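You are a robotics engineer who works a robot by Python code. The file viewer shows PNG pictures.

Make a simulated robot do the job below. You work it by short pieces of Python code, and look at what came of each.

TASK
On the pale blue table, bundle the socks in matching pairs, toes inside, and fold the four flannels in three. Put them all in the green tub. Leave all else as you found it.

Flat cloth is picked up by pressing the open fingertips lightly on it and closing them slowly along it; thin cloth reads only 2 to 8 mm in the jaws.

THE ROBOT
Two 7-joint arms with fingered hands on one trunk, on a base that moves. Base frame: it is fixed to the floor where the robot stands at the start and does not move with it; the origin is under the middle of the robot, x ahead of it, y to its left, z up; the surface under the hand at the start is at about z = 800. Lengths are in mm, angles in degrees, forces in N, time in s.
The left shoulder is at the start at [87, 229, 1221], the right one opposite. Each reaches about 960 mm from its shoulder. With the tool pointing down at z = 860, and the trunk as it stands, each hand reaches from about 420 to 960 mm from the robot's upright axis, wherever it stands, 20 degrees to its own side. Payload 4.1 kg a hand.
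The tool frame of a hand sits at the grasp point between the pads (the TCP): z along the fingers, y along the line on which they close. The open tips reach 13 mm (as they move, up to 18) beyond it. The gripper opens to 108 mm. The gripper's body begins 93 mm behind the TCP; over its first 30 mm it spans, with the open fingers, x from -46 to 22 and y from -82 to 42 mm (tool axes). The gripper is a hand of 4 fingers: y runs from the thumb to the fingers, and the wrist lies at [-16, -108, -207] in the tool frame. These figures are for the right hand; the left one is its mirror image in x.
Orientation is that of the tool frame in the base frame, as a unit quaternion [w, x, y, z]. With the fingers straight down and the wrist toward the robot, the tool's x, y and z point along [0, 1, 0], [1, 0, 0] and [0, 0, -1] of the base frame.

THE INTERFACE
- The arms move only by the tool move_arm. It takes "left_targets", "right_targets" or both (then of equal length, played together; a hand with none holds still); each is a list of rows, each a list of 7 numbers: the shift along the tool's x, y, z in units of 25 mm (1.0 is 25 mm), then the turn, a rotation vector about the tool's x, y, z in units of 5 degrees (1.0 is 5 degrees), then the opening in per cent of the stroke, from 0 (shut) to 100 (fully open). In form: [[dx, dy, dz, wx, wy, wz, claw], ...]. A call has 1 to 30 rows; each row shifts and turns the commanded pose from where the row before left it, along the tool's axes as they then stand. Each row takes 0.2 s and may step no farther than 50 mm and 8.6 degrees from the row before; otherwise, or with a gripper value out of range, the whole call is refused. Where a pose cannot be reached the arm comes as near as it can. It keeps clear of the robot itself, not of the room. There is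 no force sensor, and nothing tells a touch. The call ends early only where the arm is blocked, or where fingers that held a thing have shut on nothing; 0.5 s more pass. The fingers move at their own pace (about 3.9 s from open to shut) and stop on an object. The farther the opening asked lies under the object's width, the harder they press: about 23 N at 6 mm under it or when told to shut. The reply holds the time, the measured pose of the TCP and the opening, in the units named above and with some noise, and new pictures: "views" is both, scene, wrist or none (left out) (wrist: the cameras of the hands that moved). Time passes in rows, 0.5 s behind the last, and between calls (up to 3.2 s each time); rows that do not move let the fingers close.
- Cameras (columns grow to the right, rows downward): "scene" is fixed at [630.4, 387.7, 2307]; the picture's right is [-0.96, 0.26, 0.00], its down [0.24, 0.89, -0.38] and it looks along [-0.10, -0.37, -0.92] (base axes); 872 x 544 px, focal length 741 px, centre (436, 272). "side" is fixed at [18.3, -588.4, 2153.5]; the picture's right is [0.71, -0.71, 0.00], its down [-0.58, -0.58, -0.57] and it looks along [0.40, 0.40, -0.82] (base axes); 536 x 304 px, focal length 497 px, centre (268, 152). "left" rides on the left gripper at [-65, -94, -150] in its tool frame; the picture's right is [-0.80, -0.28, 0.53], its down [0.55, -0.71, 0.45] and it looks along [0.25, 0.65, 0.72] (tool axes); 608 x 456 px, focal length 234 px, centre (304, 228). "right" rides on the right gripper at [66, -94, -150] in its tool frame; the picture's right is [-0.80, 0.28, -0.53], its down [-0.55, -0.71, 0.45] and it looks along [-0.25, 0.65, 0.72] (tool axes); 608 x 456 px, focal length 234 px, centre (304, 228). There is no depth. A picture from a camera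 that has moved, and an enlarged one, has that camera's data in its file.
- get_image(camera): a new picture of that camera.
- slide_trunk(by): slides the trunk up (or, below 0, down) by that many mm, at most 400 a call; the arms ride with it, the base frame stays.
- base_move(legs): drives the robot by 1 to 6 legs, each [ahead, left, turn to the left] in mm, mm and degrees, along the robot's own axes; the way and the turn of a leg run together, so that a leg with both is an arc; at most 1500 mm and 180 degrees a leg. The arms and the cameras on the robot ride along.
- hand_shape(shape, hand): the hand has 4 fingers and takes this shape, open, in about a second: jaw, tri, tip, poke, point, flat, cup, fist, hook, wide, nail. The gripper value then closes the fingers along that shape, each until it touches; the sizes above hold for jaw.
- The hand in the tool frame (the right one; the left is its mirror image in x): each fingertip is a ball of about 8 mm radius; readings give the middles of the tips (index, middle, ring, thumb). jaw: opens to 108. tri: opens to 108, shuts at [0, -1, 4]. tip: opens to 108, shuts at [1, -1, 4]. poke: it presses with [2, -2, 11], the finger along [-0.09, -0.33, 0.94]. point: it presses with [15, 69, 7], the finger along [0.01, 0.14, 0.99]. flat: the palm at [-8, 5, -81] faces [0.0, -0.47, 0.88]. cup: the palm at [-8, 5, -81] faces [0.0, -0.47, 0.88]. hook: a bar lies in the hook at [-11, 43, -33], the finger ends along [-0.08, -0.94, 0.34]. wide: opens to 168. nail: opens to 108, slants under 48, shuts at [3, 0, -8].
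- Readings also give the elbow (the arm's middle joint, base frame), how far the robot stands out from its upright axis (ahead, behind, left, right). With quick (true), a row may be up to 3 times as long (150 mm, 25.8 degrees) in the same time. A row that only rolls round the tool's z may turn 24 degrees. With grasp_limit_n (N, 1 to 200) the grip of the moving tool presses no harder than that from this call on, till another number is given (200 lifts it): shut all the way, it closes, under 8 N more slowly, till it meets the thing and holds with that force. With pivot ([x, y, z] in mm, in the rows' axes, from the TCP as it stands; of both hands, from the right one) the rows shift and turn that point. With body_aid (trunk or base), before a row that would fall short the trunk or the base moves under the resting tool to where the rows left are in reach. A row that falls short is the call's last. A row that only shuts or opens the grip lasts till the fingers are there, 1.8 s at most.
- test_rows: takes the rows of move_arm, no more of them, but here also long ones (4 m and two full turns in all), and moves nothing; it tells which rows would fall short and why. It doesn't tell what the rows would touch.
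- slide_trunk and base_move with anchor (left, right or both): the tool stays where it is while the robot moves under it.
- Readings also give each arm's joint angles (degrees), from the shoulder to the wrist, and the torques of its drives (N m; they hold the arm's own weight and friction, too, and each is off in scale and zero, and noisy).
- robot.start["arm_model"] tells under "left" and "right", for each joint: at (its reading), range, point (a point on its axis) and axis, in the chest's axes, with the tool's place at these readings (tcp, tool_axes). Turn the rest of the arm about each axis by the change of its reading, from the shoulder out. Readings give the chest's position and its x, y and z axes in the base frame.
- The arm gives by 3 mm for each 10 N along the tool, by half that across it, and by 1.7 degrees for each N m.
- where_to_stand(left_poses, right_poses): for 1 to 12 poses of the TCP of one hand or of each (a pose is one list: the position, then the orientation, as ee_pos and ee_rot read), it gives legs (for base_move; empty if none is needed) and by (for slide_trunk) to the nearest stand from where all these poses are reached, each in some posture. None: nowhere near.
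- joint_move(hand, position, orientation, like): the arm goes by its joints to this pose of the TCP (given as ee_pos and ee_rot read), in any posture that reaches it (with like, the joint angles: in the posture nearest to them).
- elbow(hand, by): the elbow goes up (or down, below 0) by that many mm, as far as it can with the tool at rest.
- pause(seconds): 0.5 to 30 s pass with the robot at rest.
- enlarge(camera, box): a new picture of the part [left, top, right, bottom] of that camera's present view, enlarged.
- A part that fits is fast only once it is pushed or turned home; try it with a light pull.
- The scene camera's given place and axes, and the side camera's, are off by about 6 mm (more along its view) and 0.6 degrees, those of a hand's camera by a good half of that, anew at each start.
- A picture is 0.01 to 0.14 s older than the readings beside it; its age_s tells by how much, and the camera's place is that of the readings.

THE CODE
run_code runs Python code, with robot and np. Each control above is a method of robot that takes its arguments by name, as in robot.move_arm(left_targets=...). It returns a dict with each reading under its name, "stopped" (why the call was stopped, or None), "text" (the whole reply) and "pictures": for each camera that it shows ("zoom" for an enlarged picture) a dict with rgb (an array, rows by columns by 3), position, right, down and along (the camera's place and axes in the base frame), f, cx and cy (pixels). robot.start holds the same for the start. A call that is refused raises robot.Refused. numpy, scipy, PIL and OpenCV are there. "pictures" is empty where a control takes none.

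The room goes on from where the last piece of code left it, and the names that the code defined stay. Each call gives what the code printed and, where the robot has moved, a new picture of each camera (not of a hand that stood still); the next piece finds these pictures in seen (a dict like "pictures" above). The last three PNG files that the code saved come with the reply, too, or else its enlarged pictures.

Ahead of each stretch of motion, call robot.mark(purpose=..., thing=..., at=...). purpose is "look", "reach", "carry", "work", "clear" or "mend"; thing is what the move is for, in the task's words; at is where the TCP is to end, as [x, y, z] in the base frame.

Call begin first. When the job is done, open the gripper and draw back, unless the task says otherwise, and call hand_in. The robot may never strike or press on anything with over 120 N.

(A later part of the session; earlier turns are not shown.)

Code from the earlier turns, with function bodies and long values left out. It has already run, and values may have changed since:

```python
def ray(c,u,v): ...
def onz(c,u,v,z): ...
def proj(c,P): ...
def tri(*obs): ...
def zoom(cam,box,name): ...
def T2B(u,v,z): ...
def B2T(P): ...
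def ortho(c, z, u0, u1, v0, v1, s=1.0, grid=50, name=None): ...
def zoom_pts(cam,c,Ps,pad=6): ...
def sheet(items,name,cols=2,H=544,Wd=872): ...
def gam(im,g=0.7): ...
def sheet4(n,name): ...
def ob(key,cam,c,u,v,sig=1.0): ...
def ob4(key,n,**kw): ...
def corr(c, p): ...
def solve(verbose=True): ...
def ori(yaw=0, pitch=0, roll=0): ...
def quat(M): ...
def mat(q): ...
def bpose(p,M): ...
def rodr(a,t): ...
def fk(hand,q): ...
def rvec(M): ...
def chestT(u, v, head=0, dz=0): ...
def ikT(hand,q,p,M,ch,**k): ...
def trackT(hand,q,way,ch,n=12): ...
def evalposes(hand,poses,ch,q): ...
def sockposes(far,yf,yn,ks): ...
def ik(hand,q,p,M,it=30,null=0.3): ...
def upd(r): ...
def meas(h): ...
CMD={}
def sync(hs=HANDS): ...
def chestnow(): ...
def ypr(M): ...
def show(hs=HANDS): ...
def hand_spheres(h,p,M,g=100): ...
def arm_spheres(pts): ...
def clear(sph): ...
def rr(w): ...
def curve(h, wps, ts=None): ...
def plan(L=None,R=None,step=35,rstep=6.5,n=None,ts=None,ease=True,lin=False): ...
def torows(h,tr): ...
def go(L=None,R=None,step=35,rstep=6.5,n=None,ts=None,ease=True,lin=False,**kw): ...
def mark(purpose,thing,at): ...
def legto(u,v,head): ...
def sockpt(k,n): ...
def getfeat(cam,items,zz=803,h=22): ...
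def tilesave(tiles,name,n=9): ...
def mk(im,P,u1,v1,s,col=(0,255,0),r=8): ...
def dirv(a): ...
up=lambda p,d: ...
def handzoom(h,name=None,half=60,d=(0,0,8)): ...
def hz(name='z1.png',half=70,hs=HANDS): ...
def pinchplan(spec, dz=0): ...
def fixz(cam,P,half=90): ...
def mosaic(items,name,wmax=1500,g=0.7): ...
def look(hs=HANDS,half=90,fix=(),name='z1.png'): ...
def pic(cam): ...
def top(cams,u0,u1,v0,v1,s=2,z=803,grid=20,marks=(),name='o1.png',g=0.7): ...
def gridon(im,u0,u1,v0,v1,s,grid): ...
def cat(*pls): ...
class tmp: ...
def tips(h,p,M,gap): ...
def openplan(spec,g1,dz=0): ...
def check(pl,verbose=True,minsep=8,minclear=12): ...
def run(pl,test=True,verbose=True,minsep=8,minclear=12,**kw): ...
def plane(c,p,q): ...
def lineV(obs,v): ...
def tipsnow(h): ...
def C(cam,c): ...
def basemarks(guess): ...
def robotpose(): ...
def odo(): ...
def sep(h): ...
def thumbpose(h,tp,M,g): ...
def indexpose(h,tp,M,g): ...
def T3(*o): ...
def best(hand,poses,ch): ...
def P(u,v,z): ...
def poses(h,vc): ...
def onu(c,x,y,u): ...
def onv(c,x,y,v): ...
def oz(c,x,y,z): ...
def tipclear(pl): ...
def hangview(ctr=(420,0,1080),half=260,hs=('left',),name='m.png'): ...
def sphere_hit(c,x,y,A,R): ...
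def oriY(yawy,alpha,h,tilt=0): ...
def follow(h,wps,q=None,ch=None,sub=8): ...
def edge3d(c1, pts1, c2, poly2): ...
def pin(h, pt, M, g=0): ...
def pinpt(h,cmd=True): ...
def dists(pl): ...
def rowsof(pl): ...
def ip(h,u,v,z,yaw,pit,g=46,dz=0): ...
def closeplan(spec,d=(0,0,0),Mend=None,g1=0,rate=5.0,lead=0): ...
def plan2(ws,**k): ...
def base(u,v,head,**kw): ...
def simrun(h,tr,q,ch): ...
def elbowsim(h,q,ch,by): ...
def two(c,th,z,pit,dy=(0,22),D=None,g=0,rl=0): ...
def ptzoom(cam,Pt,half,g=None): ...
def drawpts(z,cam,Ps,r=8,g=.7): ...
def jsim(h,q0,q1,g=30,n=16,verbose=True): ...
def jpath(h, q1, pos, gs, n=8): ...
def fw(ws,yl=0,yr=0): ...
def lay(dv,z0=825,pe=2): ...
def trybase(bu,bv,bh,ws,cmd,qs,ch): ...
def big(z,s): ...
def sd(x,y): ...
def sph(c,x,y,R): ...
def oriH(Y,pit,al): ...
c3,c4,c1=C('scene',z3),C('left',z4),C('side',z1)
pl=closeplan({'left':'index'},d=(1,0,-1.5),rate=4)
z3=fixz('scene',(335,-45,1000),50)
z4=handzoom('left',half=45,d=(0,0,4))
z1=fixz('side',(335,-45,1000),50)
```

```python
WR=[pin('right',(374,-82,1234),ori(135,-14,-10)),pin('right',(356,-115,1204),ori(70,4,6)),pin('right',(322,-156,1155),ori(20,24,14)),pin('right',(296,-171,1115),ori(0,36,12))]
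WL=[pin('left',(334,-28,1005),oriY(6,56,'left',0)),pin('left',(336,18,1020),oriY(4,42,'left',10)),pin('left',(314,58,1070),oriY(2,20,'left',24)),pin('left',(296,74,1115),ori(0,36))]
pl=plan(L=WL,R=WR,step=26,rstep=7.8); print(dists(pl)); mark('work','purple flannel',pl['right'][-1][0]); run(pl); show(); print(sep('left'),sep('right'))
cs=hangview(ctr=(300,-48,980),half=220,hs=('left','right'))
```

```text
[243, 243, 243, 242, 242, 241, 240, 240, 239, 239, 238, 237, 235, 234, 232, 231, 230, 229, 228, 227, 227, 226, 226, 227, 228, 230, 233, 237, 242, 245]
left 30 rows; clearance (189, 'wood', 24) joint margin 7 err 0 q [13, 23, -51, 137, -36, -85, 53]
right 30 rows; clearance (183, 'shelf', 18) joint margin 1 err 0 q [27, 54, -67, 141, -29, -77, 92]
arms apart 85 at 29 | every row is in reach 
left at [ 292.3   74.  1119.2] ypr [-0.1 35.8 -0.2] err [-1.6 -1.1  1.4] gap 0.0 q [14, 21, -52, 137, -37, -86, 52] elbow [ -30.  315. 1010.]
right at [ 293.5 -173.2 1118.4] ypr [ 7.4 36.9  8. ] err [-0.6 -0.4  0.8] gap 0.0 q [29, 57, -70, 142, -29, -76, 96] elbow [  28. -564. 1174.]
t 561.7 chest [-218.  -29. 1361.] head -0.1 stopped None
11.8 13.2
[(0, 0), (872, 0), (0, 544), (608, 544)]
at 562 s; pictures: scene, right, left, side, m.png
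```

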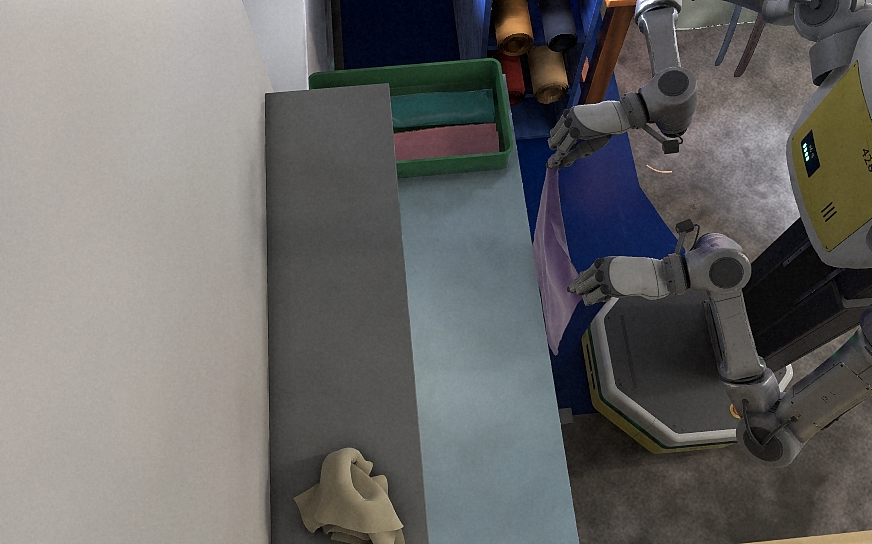

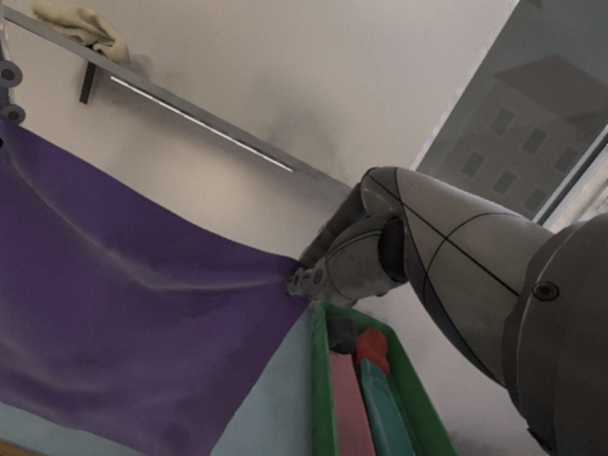

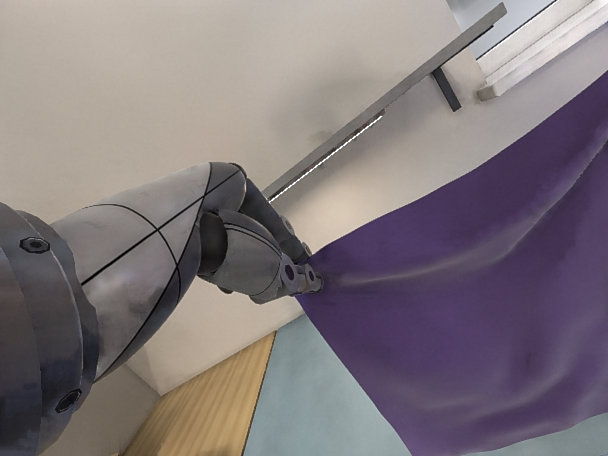

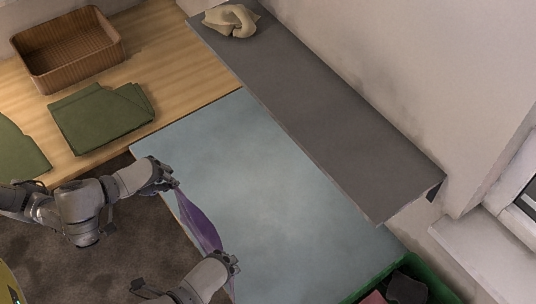

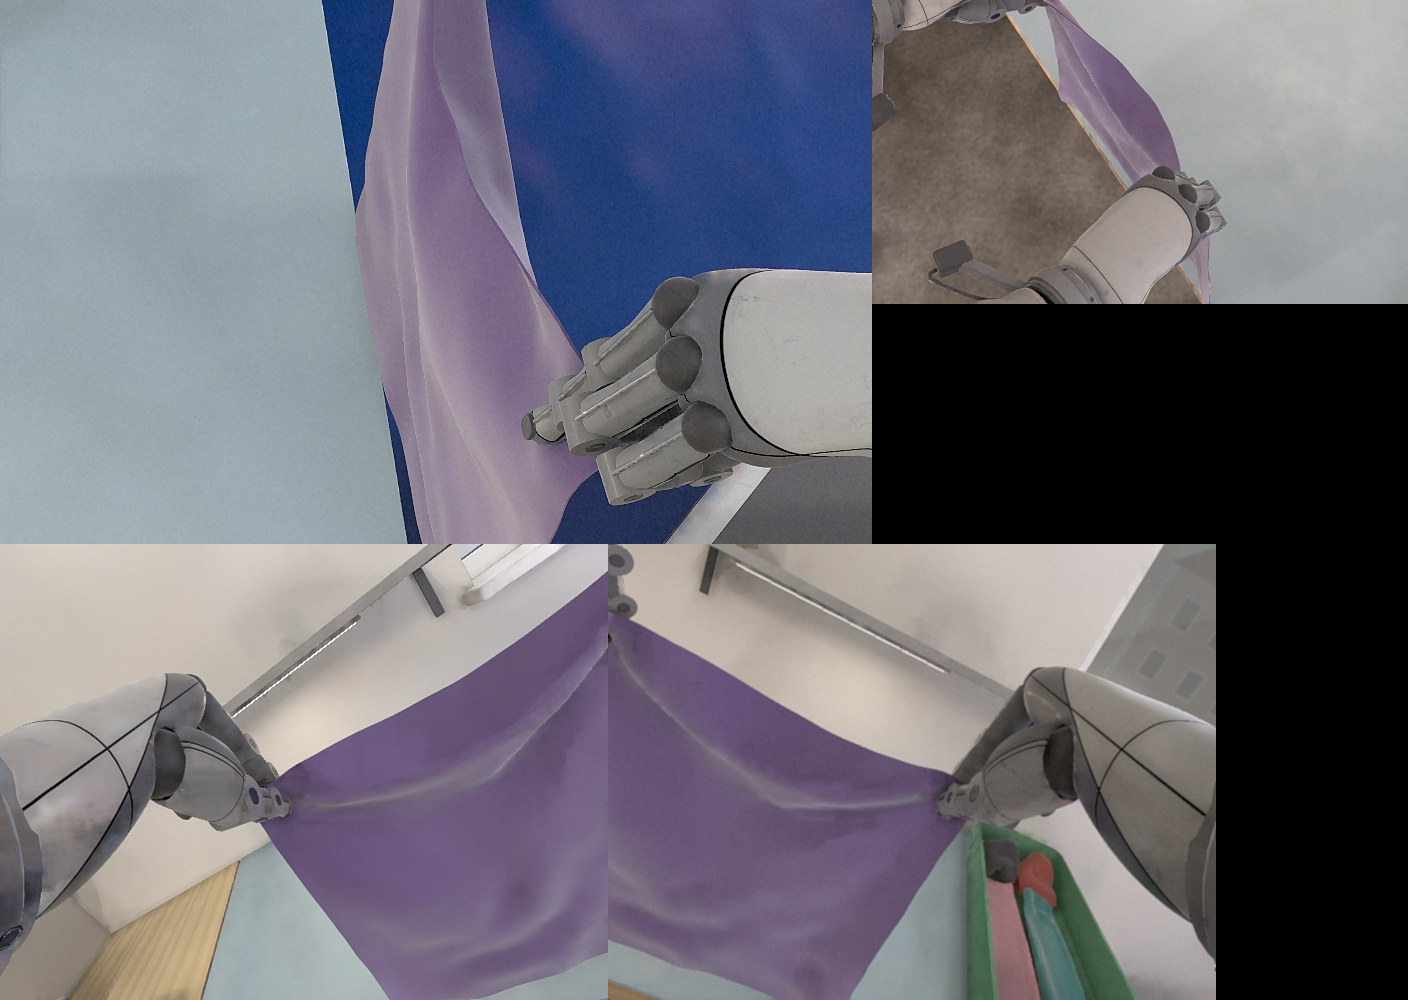

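```python
def fw2(ws,vc=-48,rl=(0,8)): return dict(L=[pin('left',(u,vc+D/2,z),ori(0,p,rl[0])) for u,z,p,D in ws],R=[pin('right',(u,vc-D/2,z),ori(0,p,rl[1])) for u,z,p,D in ws])
pl=plan(**fw2([(274,1065,36,258),(268,995,36,261),(302,922,36,261),(400,875,36,261),(530,847,36,261)]),step=28)
print(dists(pl)); run(pl); show(); print(sep('left'),sep('right'))
top(['scene','side'],220,600,-260,160,s=1.8,z=803,name='o1.png')
look(half=120)
```

```text
[248, 254, 258, 260, 261, 261, 261, 261, 261, 261, 261, 261, 261, 261, 261, 261, 261, 261]
left 18 rows; clearance (65, 'table', 17) joint margin 7 err 0 q [25, 15, -44, 59, -59, -33, 102]
right 18 rows; clearance (64, 'table', 17) joint margin 3 err 0 q [33, 29, -65, 61, -56, -33, 128]
arms apart 86 at 0 | every row is in reach 
left at [525.5  82.1 850.9] ypr [-0.1 35.8 -0.2] err [-2.5 -1.5  1.1] gap 0.0 q [26, 17, -48, 62, -56, -36, 101] elbow [  52.  278. 1035.]
right at [ 526.6 -179.1  851. ] ypr [ 4.7 36.5  5.4] err [-1.4  1.   1.3] gap 0.0 q [38, 32, -75, 63, -53, -38, 135] elbow [ 104. -428. 1105.]
t 567.3 chest [-216.  -28. 1361.] head -0.1 stopped None
11.8 13.1
at 567 s; pictures: scene, right, left, side, o1.png, z1.png
```

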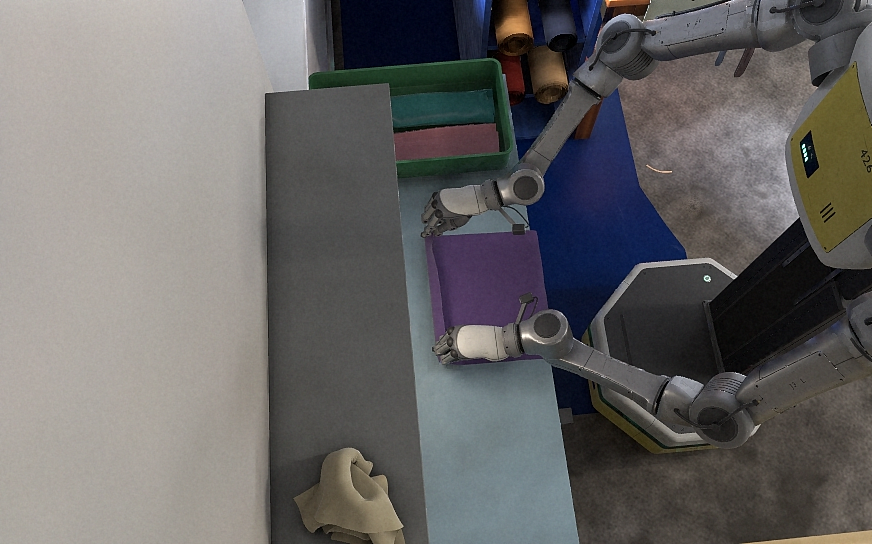

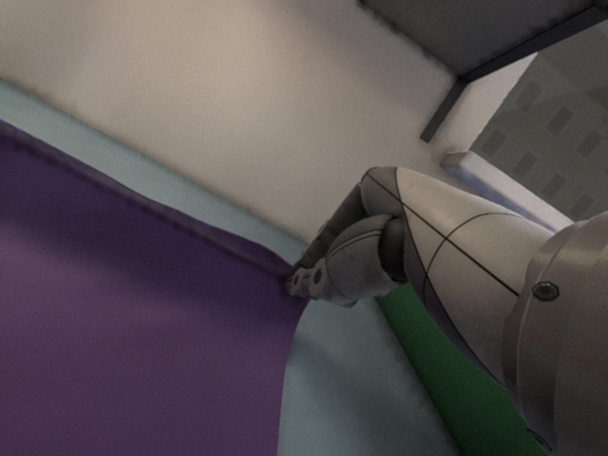

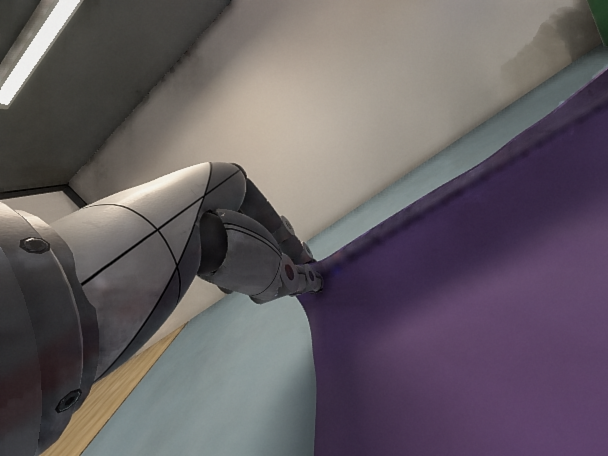

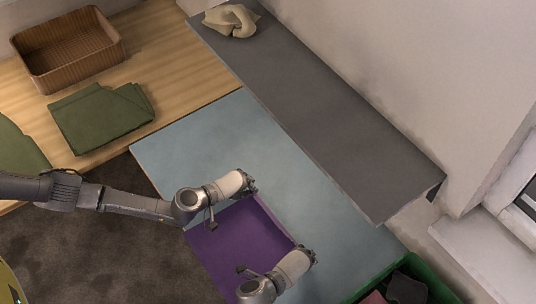

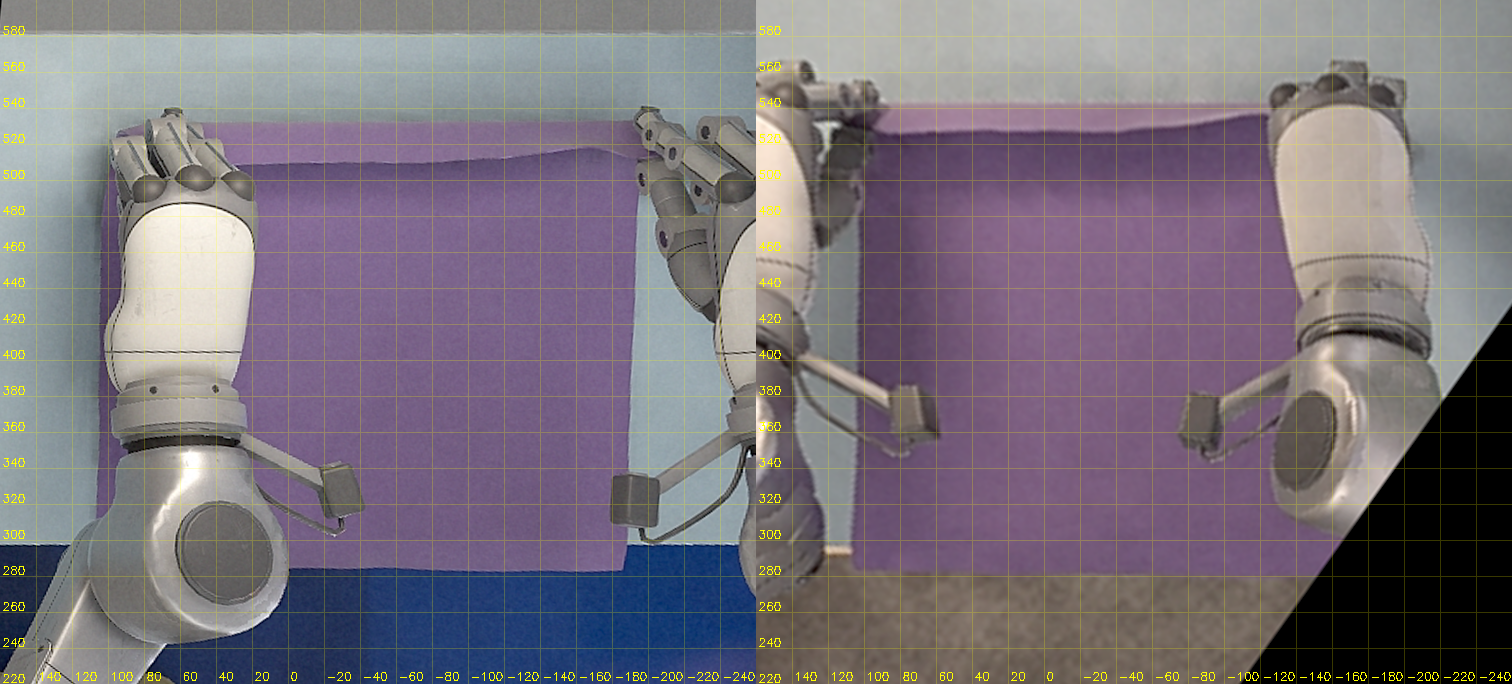

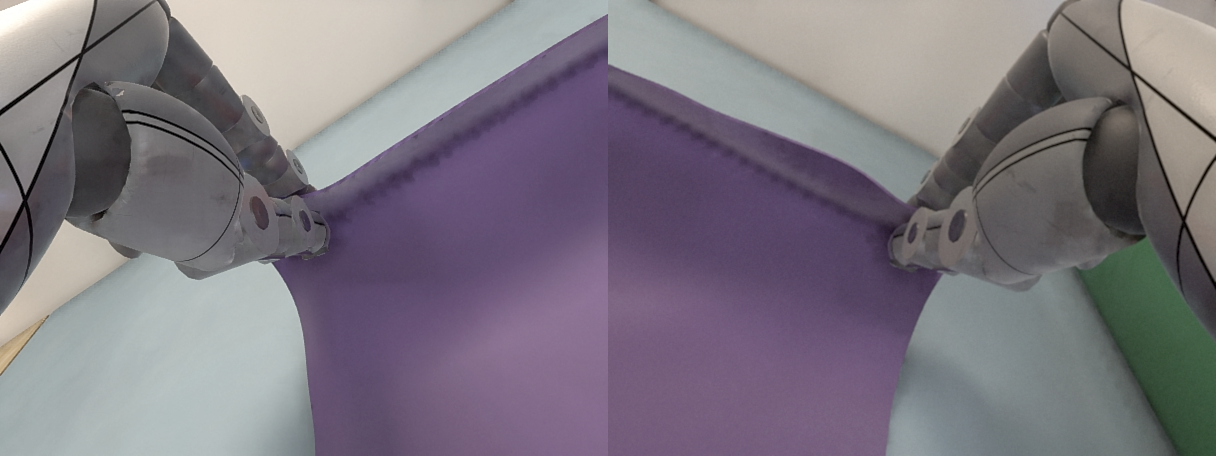

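```python
pl=plan(**fw2([(513,866,36,261),(479,874,36,261),(443,858,36,261),(420,823,36,261)],vc=-46,rl=(0,6)),step=16)
print(tipclear(pl)); mark('work','purple flannel',pl['right'][-1][0]); run(pl,verbose=False); show()
top(['scene','side'],240,540,-260,160,s=2,z=805,name='o1.png')
look(half=120)
```

```text
{'left': (12, 'table', 10, 1), 'right': (12, 'table', 10, 1)}
left at [415.2  83.4 826.5] ypr [ 0.  35.8 -0.1] err [-2.7 -2.2  0.7] gap 0.0 q [13, 20, -50, 77, -62, -42, 100] elbow [ -35.  309. 1006.]
right at [ 416.4 -176.9  826.6] ypr [ 3.8 36.4  4.1] err [-1.6  1.   0.9] gap 0.0 q [28, 37, -77, 79, -54, -50, 128] elbow [  45. -464. 1082.]
t 570.0 chest [-217.  -28. 1360.] head -0.1 stopped None
at 570 s; pictures: scene, right, left, side, o1.png, z1.png
```

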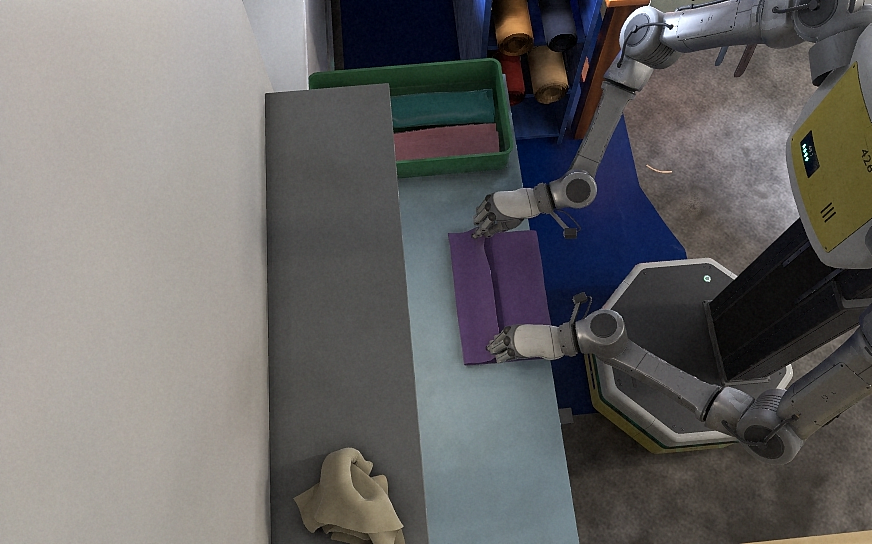

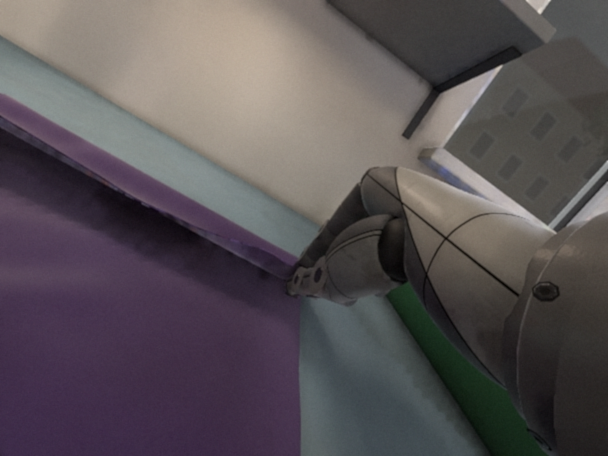

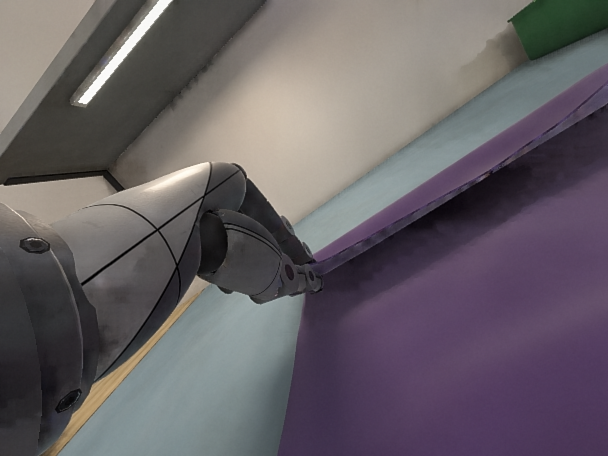

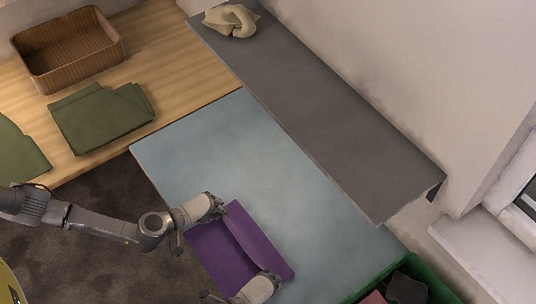

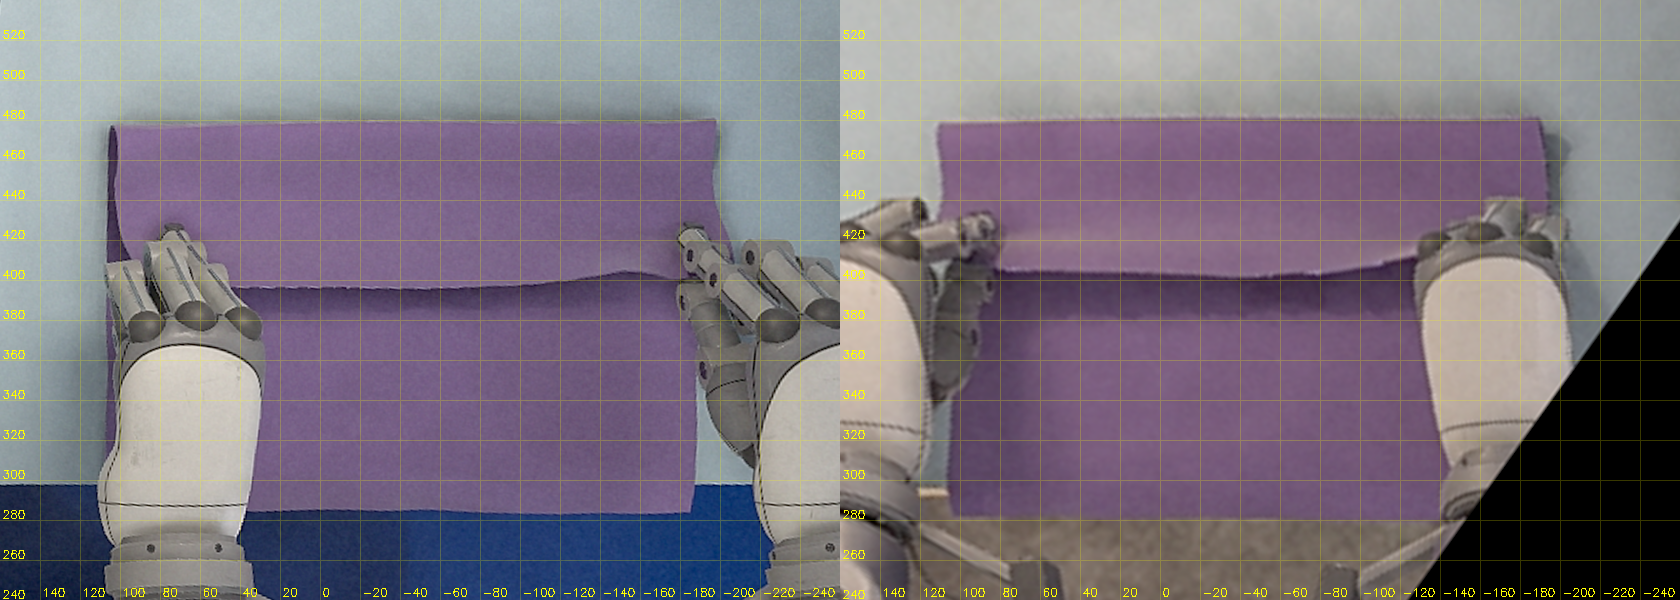

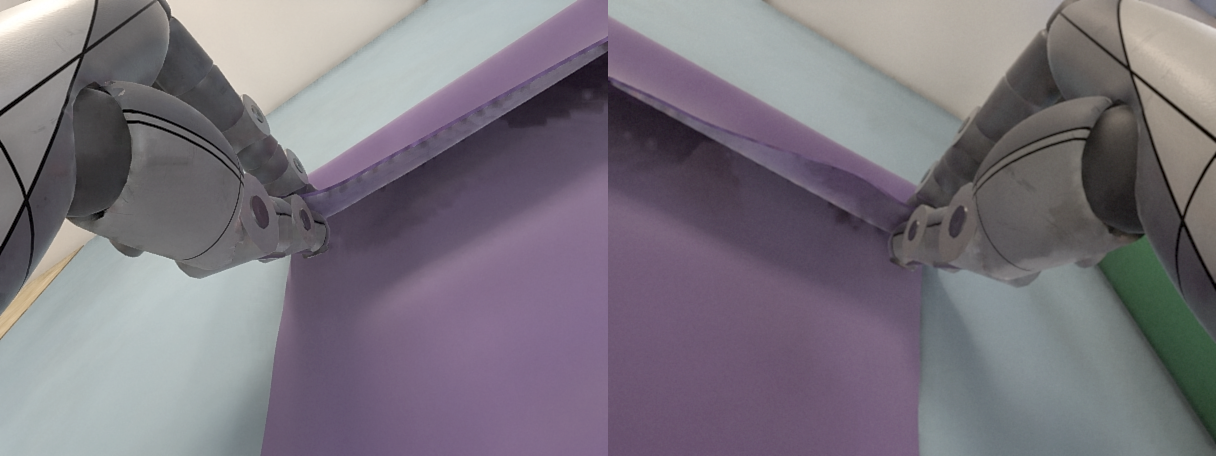

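```python
with tmp() as t:
    t.add(closeplan({'left':'thumb','right':'thumb'},d=(-3,0,-2),g1=18,rate=6))
    pL,ML,gL=CMD['left']; pR,MR,gR=CMD['right']
    t.add(plan(L=[(pL+[-18,0,1],ML,22),(pL+[-48,1,14],ori(0,42),32),((310,90,846),ori(0,52),44),ip('left',296,93,850,0,57,48),ip('left',305,93,820,0,57,48),ip('left',309,93,806,0,57,48)],
               R=[(pR+[-18,0,1],MR,22),(pR+[-48,1,14],ori(0,42,3),32),((310,-174,846),ori(0,52),44),ip('right',295,-172,850,0,57,48),ip('right',304,-172,820,0,57,48),ip('right',307.5,-172,805.8,0,57,48)],step=22))
pl=t.pl
for h in pl: print([tips(h,p,M,g*1.08)[1].round().astype(int).tolist() for p,M,g in pl[h]])
mark('reach','purple flannel',pl['right'][-1][0]); run(pl); show()
print(tipsnow('left')[[0,3]].round(1),tipsnow('right')[[0,3]].round(1))
top(['scene','side'],240,540,-260,160,s=2,z=804,name='o1.png')
```

```text
[[408, 85, 815], [410, 85, 816], [409, 85, 816], [399, 85, 815], [378, 85, 814], [360, 86, 823], [335, 88, 820], [314, 89, 820], [295, 91, 819], [272, 94, 810], [258, 96, 795], [263, 96, 775], [269, 96, 758], [271, 96, 750]]
[[408, -177, 815], [410, -177, 816], [409, -177, 816], [399, -177, 815], [378, -177, 814], [360, -177, 823], [335, -177, 820], [314, -176, 820], [295, -175, 819], [271, -175, 810], [257, -175, 795], [262, -175, 775], [268, -175, 758], [270, -175, 749]]
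left 14 rows; clearance (25, 'table', 13) joint margin 31 err 0 q [4, 23, -60, 65, -102, -63, 141]
right 14 rows; clearance (25, 'table', 13) joint margin 32 err 0 q [12, 27, -77, 66, -87, -74, 140]
arms apart 68 at 8 | every row is in reach 
left at [284.3  92.8 781.8] ypr [ 0.1 57.  -0. ] err [-2.9 -1.5  2.1] gap 50.2 q [4, 22, -60, 66, -102, -64, 139] elbow [-101.  325.  998.]
right at [ 283.9 -172.3  781.5] ypr [ 0.  57.1  0.2] err [-1.7  1.   2. ] gap 51.3 q [15, 28, -83, 66, -83, -78, 141] elbow [ -35. -422. 1023.]
t 573.5 chest [-219.  -28. 1361.] head -0.1 stopped None
[[307.6  92.9 808.1]
 [268.   95.1 751.3]] [[ 306.2 -172.6  807.3]
 [ 268.2 -175.4  751.2]]
at 574 s; pictures: scene, right, left, side, o1.png
```

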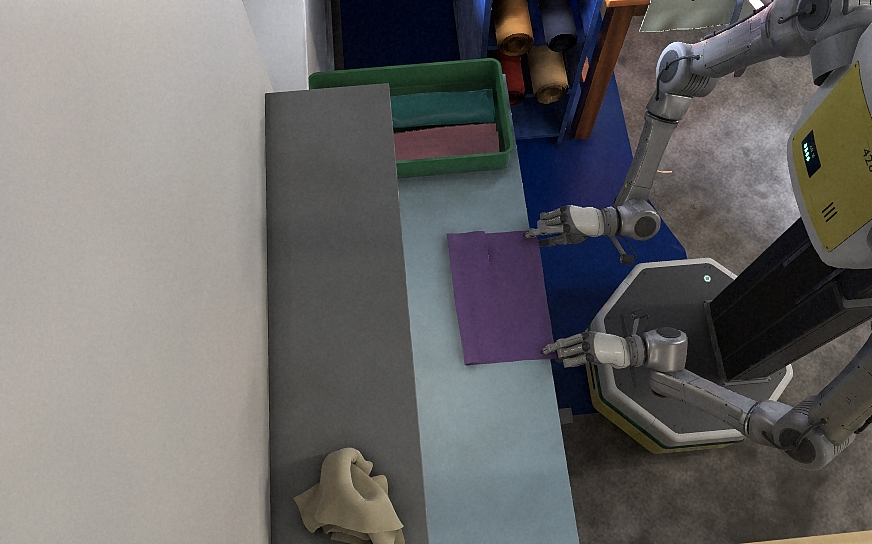

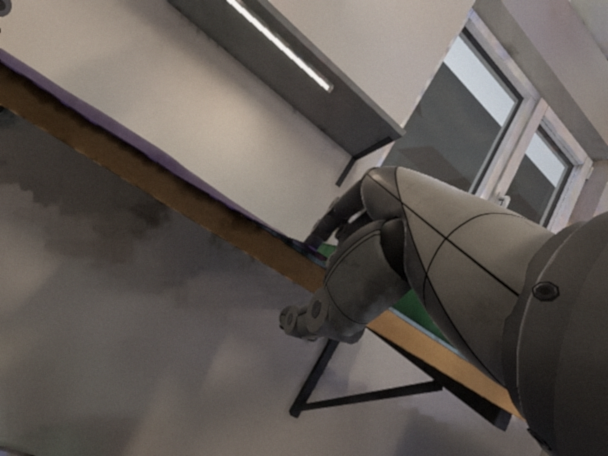

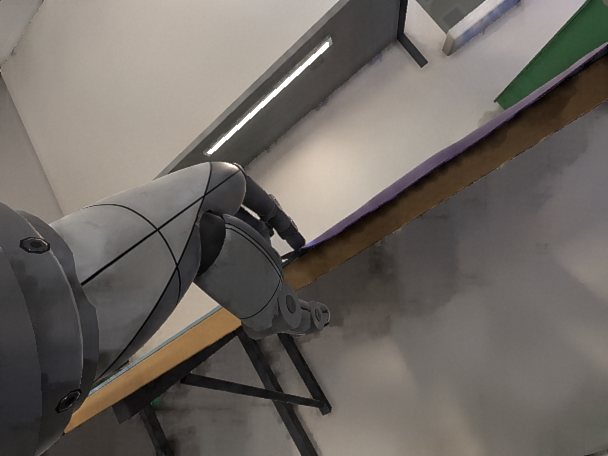

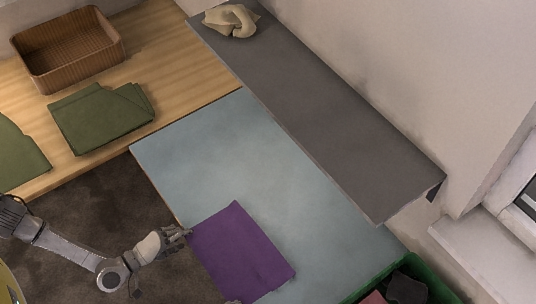

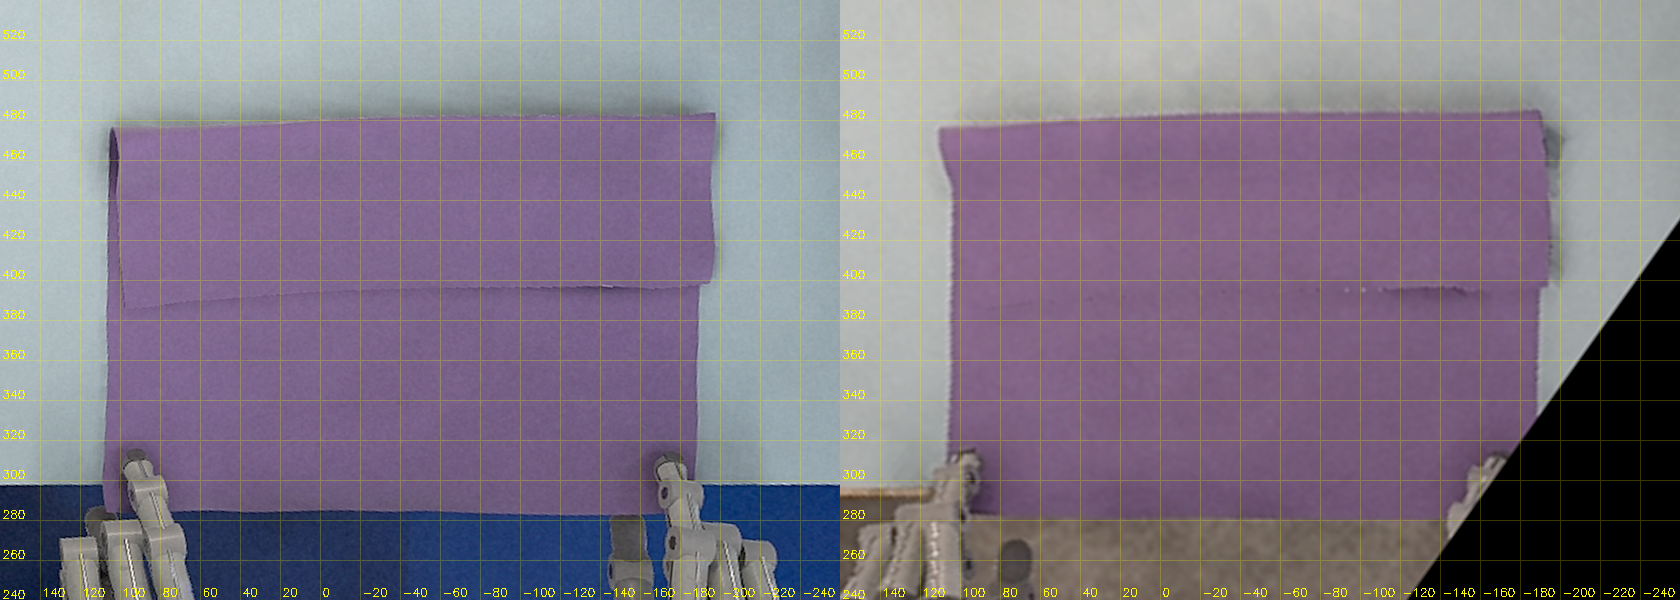

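```python
pl=plan(L=[ip('left',308.5,93,805.0,0,57,48),ip('left',302.5,93,805.1,0,57,48)],R=[ip('right',307,-172,805.4,0,57,48),ip('right',302,-172,805.5,0,57,48)],n=3,ts=[1,2],ease=False,lin=True)
run(pl,verbose=False); print(tipsnow('left')[[0,3]].round(1),tipsnow('right')[[0,3]].round(1))
top(['scene'],240,360,-260,160,s=3,z=802,name='o1.png'); look(half=50)
```

```text
[[301.3  94.2 807.8]
 [261.9  94.9 750.5]] [[ 300.9 -173.6  807. ]
 [ 262.7 -176.5  750.9]]
at 575 s; pictures: scene, right, left, side, o1.png, z1.png
```

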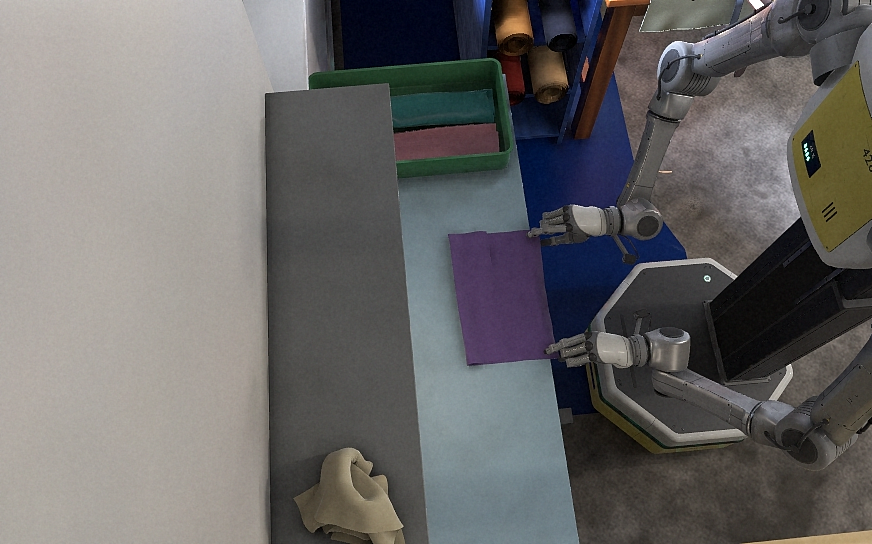

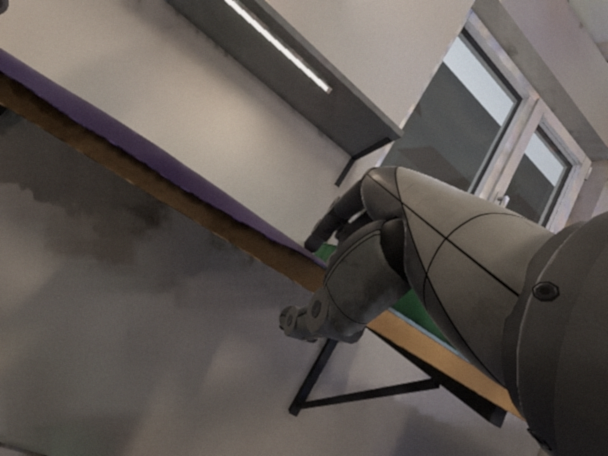

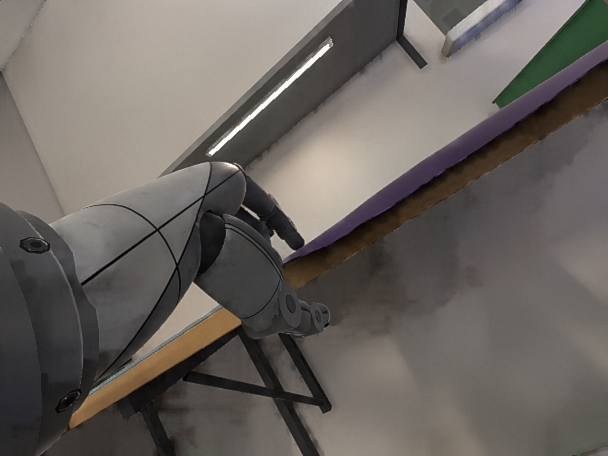

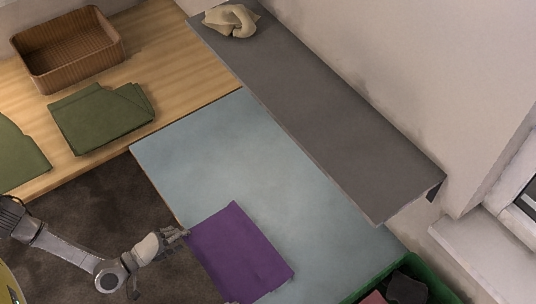

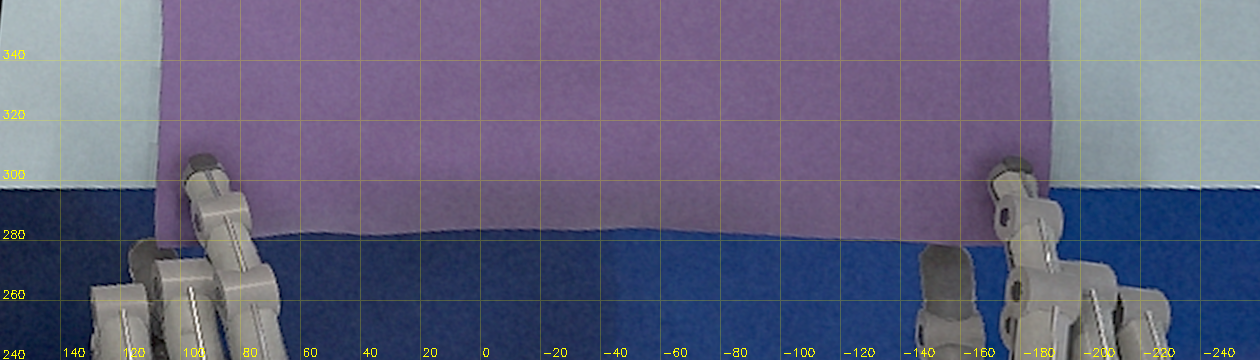

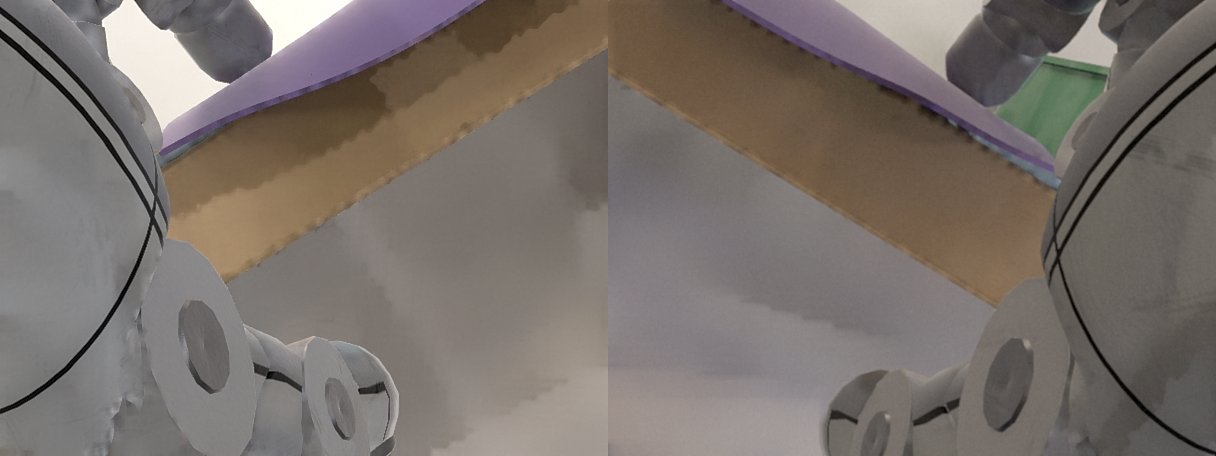

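```python
pl=closeplan({'left':'index','right':'index'},d=(-1.5,0,2.0),lead=1)
run(pl,verbose=False,grasp_limit_n=10)
print(tipsnow('left')[[0,3]].round(1),tipsnow('right')[[0,3]].round(1),sep('left'),sep('right'),pinpt('left').round(1),pinpt('right').round(1))
top(['scene'],240,500,-260,160,s=2.5,z=803,name='o1.png'); look(half=45)
```

```text
[[300.6  92.1 807.8]
 [289.8  92.1 793.1]] [[ 300.3 -172.3  807.8]
 [ 290.2 -172.4  793.6]] 18.2 17.4 [295.7  93.2 799.8] [ 295.2 -172.2  800.2]
at 578 s; pictures: scene, right, left, side, o1.png, z1.png
```

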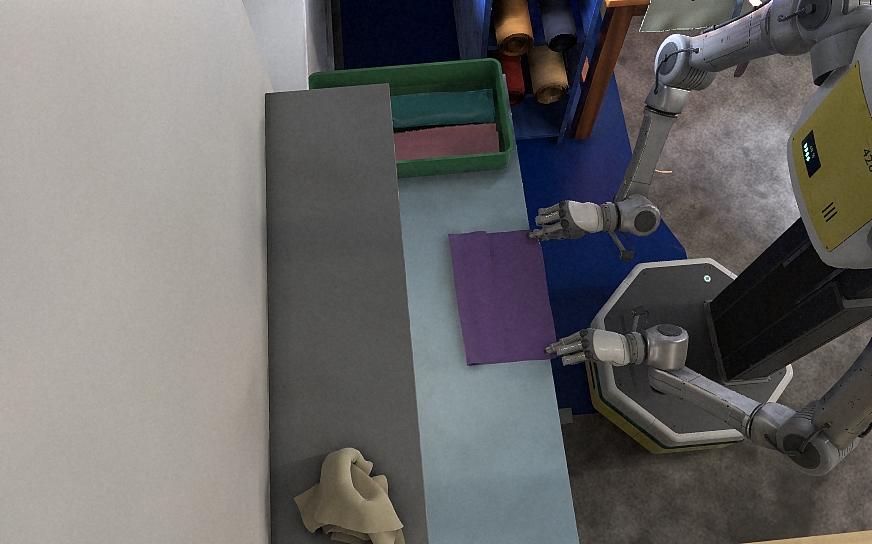

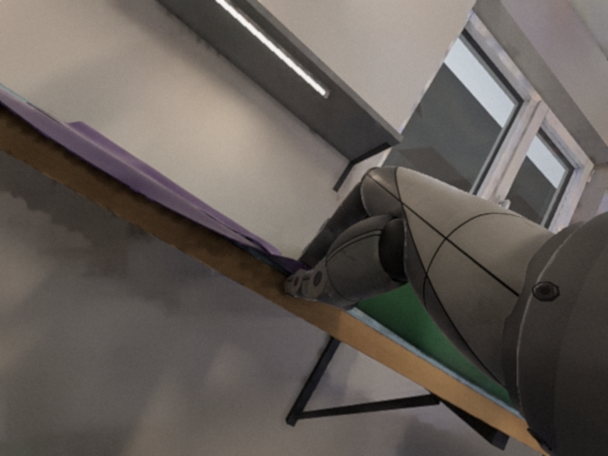

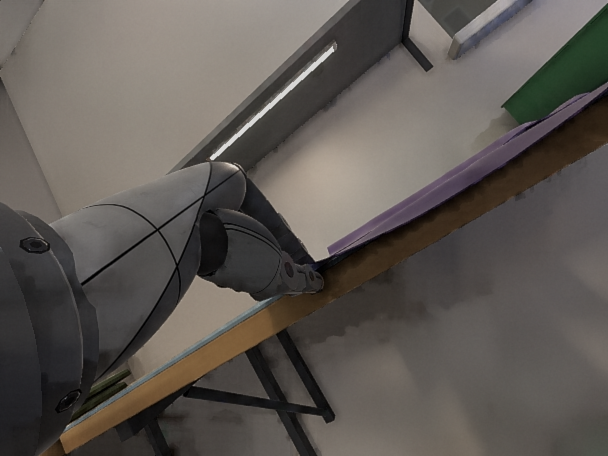

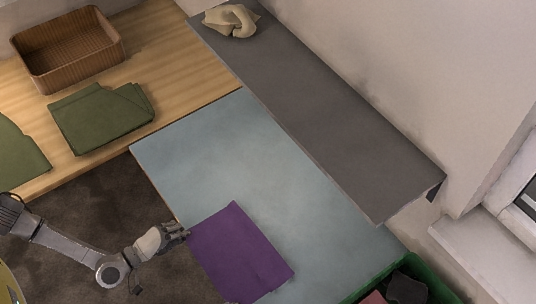

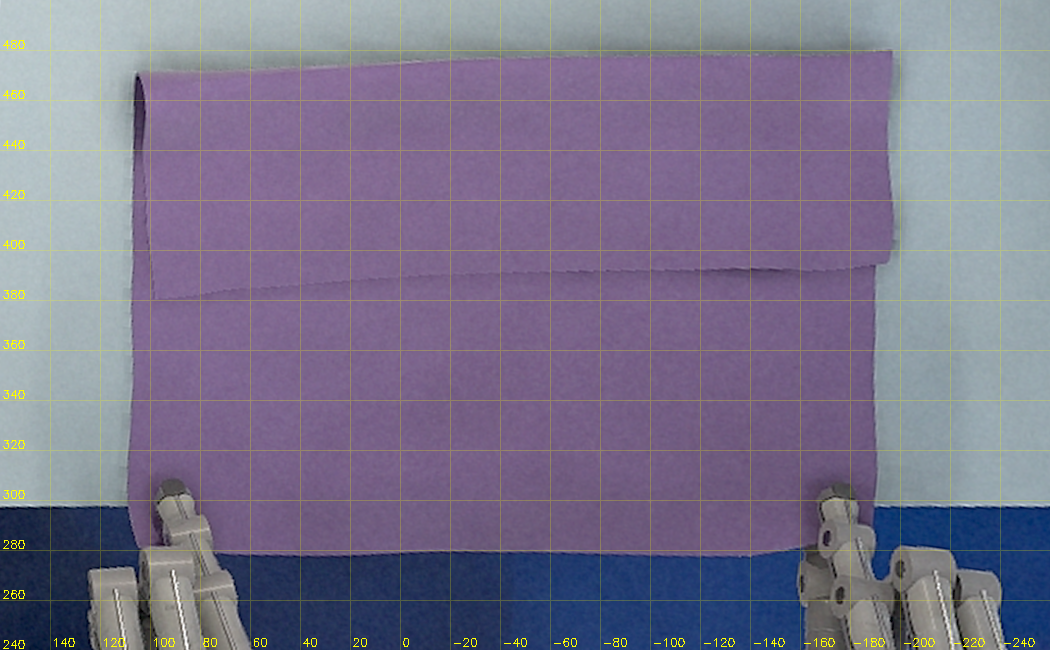

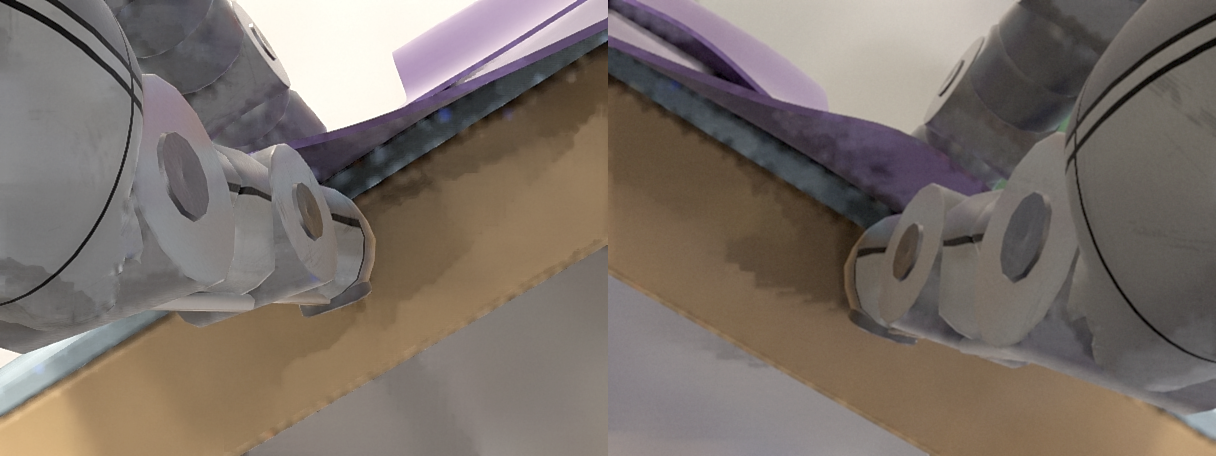

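```python
vl,vr=pinpt('left')[1],pinpt('right')[1]
def fw3(ws,du=(0,0)): return dict(L=[pin('left',(u+du[0]*k,vl,z),ori(0,p)) for u,z,p,k in ws],R=[pin('right',(u+du[1]*k,vr,z),ori(0,p)) for u,z,p,k in ws])
pl=plan(**fw3([(288,803,57,0),(248,817,57,.5),(202,831,57,1)],du=(0,-6)),step=16)
print(dists(pl)); mark('work','purple flannel',pl['right'][-1][0])
run(pl); show(); print(sep('left'),sep('right'))
top(['scene'],170,420,-260,160,s=2.5,z=804,name='o1.png')
```

```text
[265, 265, 265, 265, 265, 265, 265, 265, 265]
left 9 rows; clearance (39, 'table', 0) joint margin 36 err 0 q [-5, 30, -63, 84, -101, -67, 130]
right 9 rows; clearance (39, 'table', 0) joint margin 35 err 0 q [5, 34, -79, 85, -89, -80, 129]
arms apart 72 at 0 | every row is in reach 
left at [197.   93.1 834.2] ypr [ 0.1 56.8  0. ] err [-2.1 -1.2  1.3] gap 0.0 q [-6, 28, -61, 85, -103, -66, 129] elbow [-174.  362. 1012.]
right at [ 192.3 -172.8  834.5] ypr [ 0.1 56.9  0.1] err [-0.8  0.5  1.6] gap 0.0 q [9, 35, -85, 85, -85, -84, 130] elbow [ -83. -468. 1035.]
t 580.7 chest [-219.  -28. 1362.] head -0.1 stopped None
14.1 15.6
at 581 s; pictures: scene, right, left, side, o1.png
```

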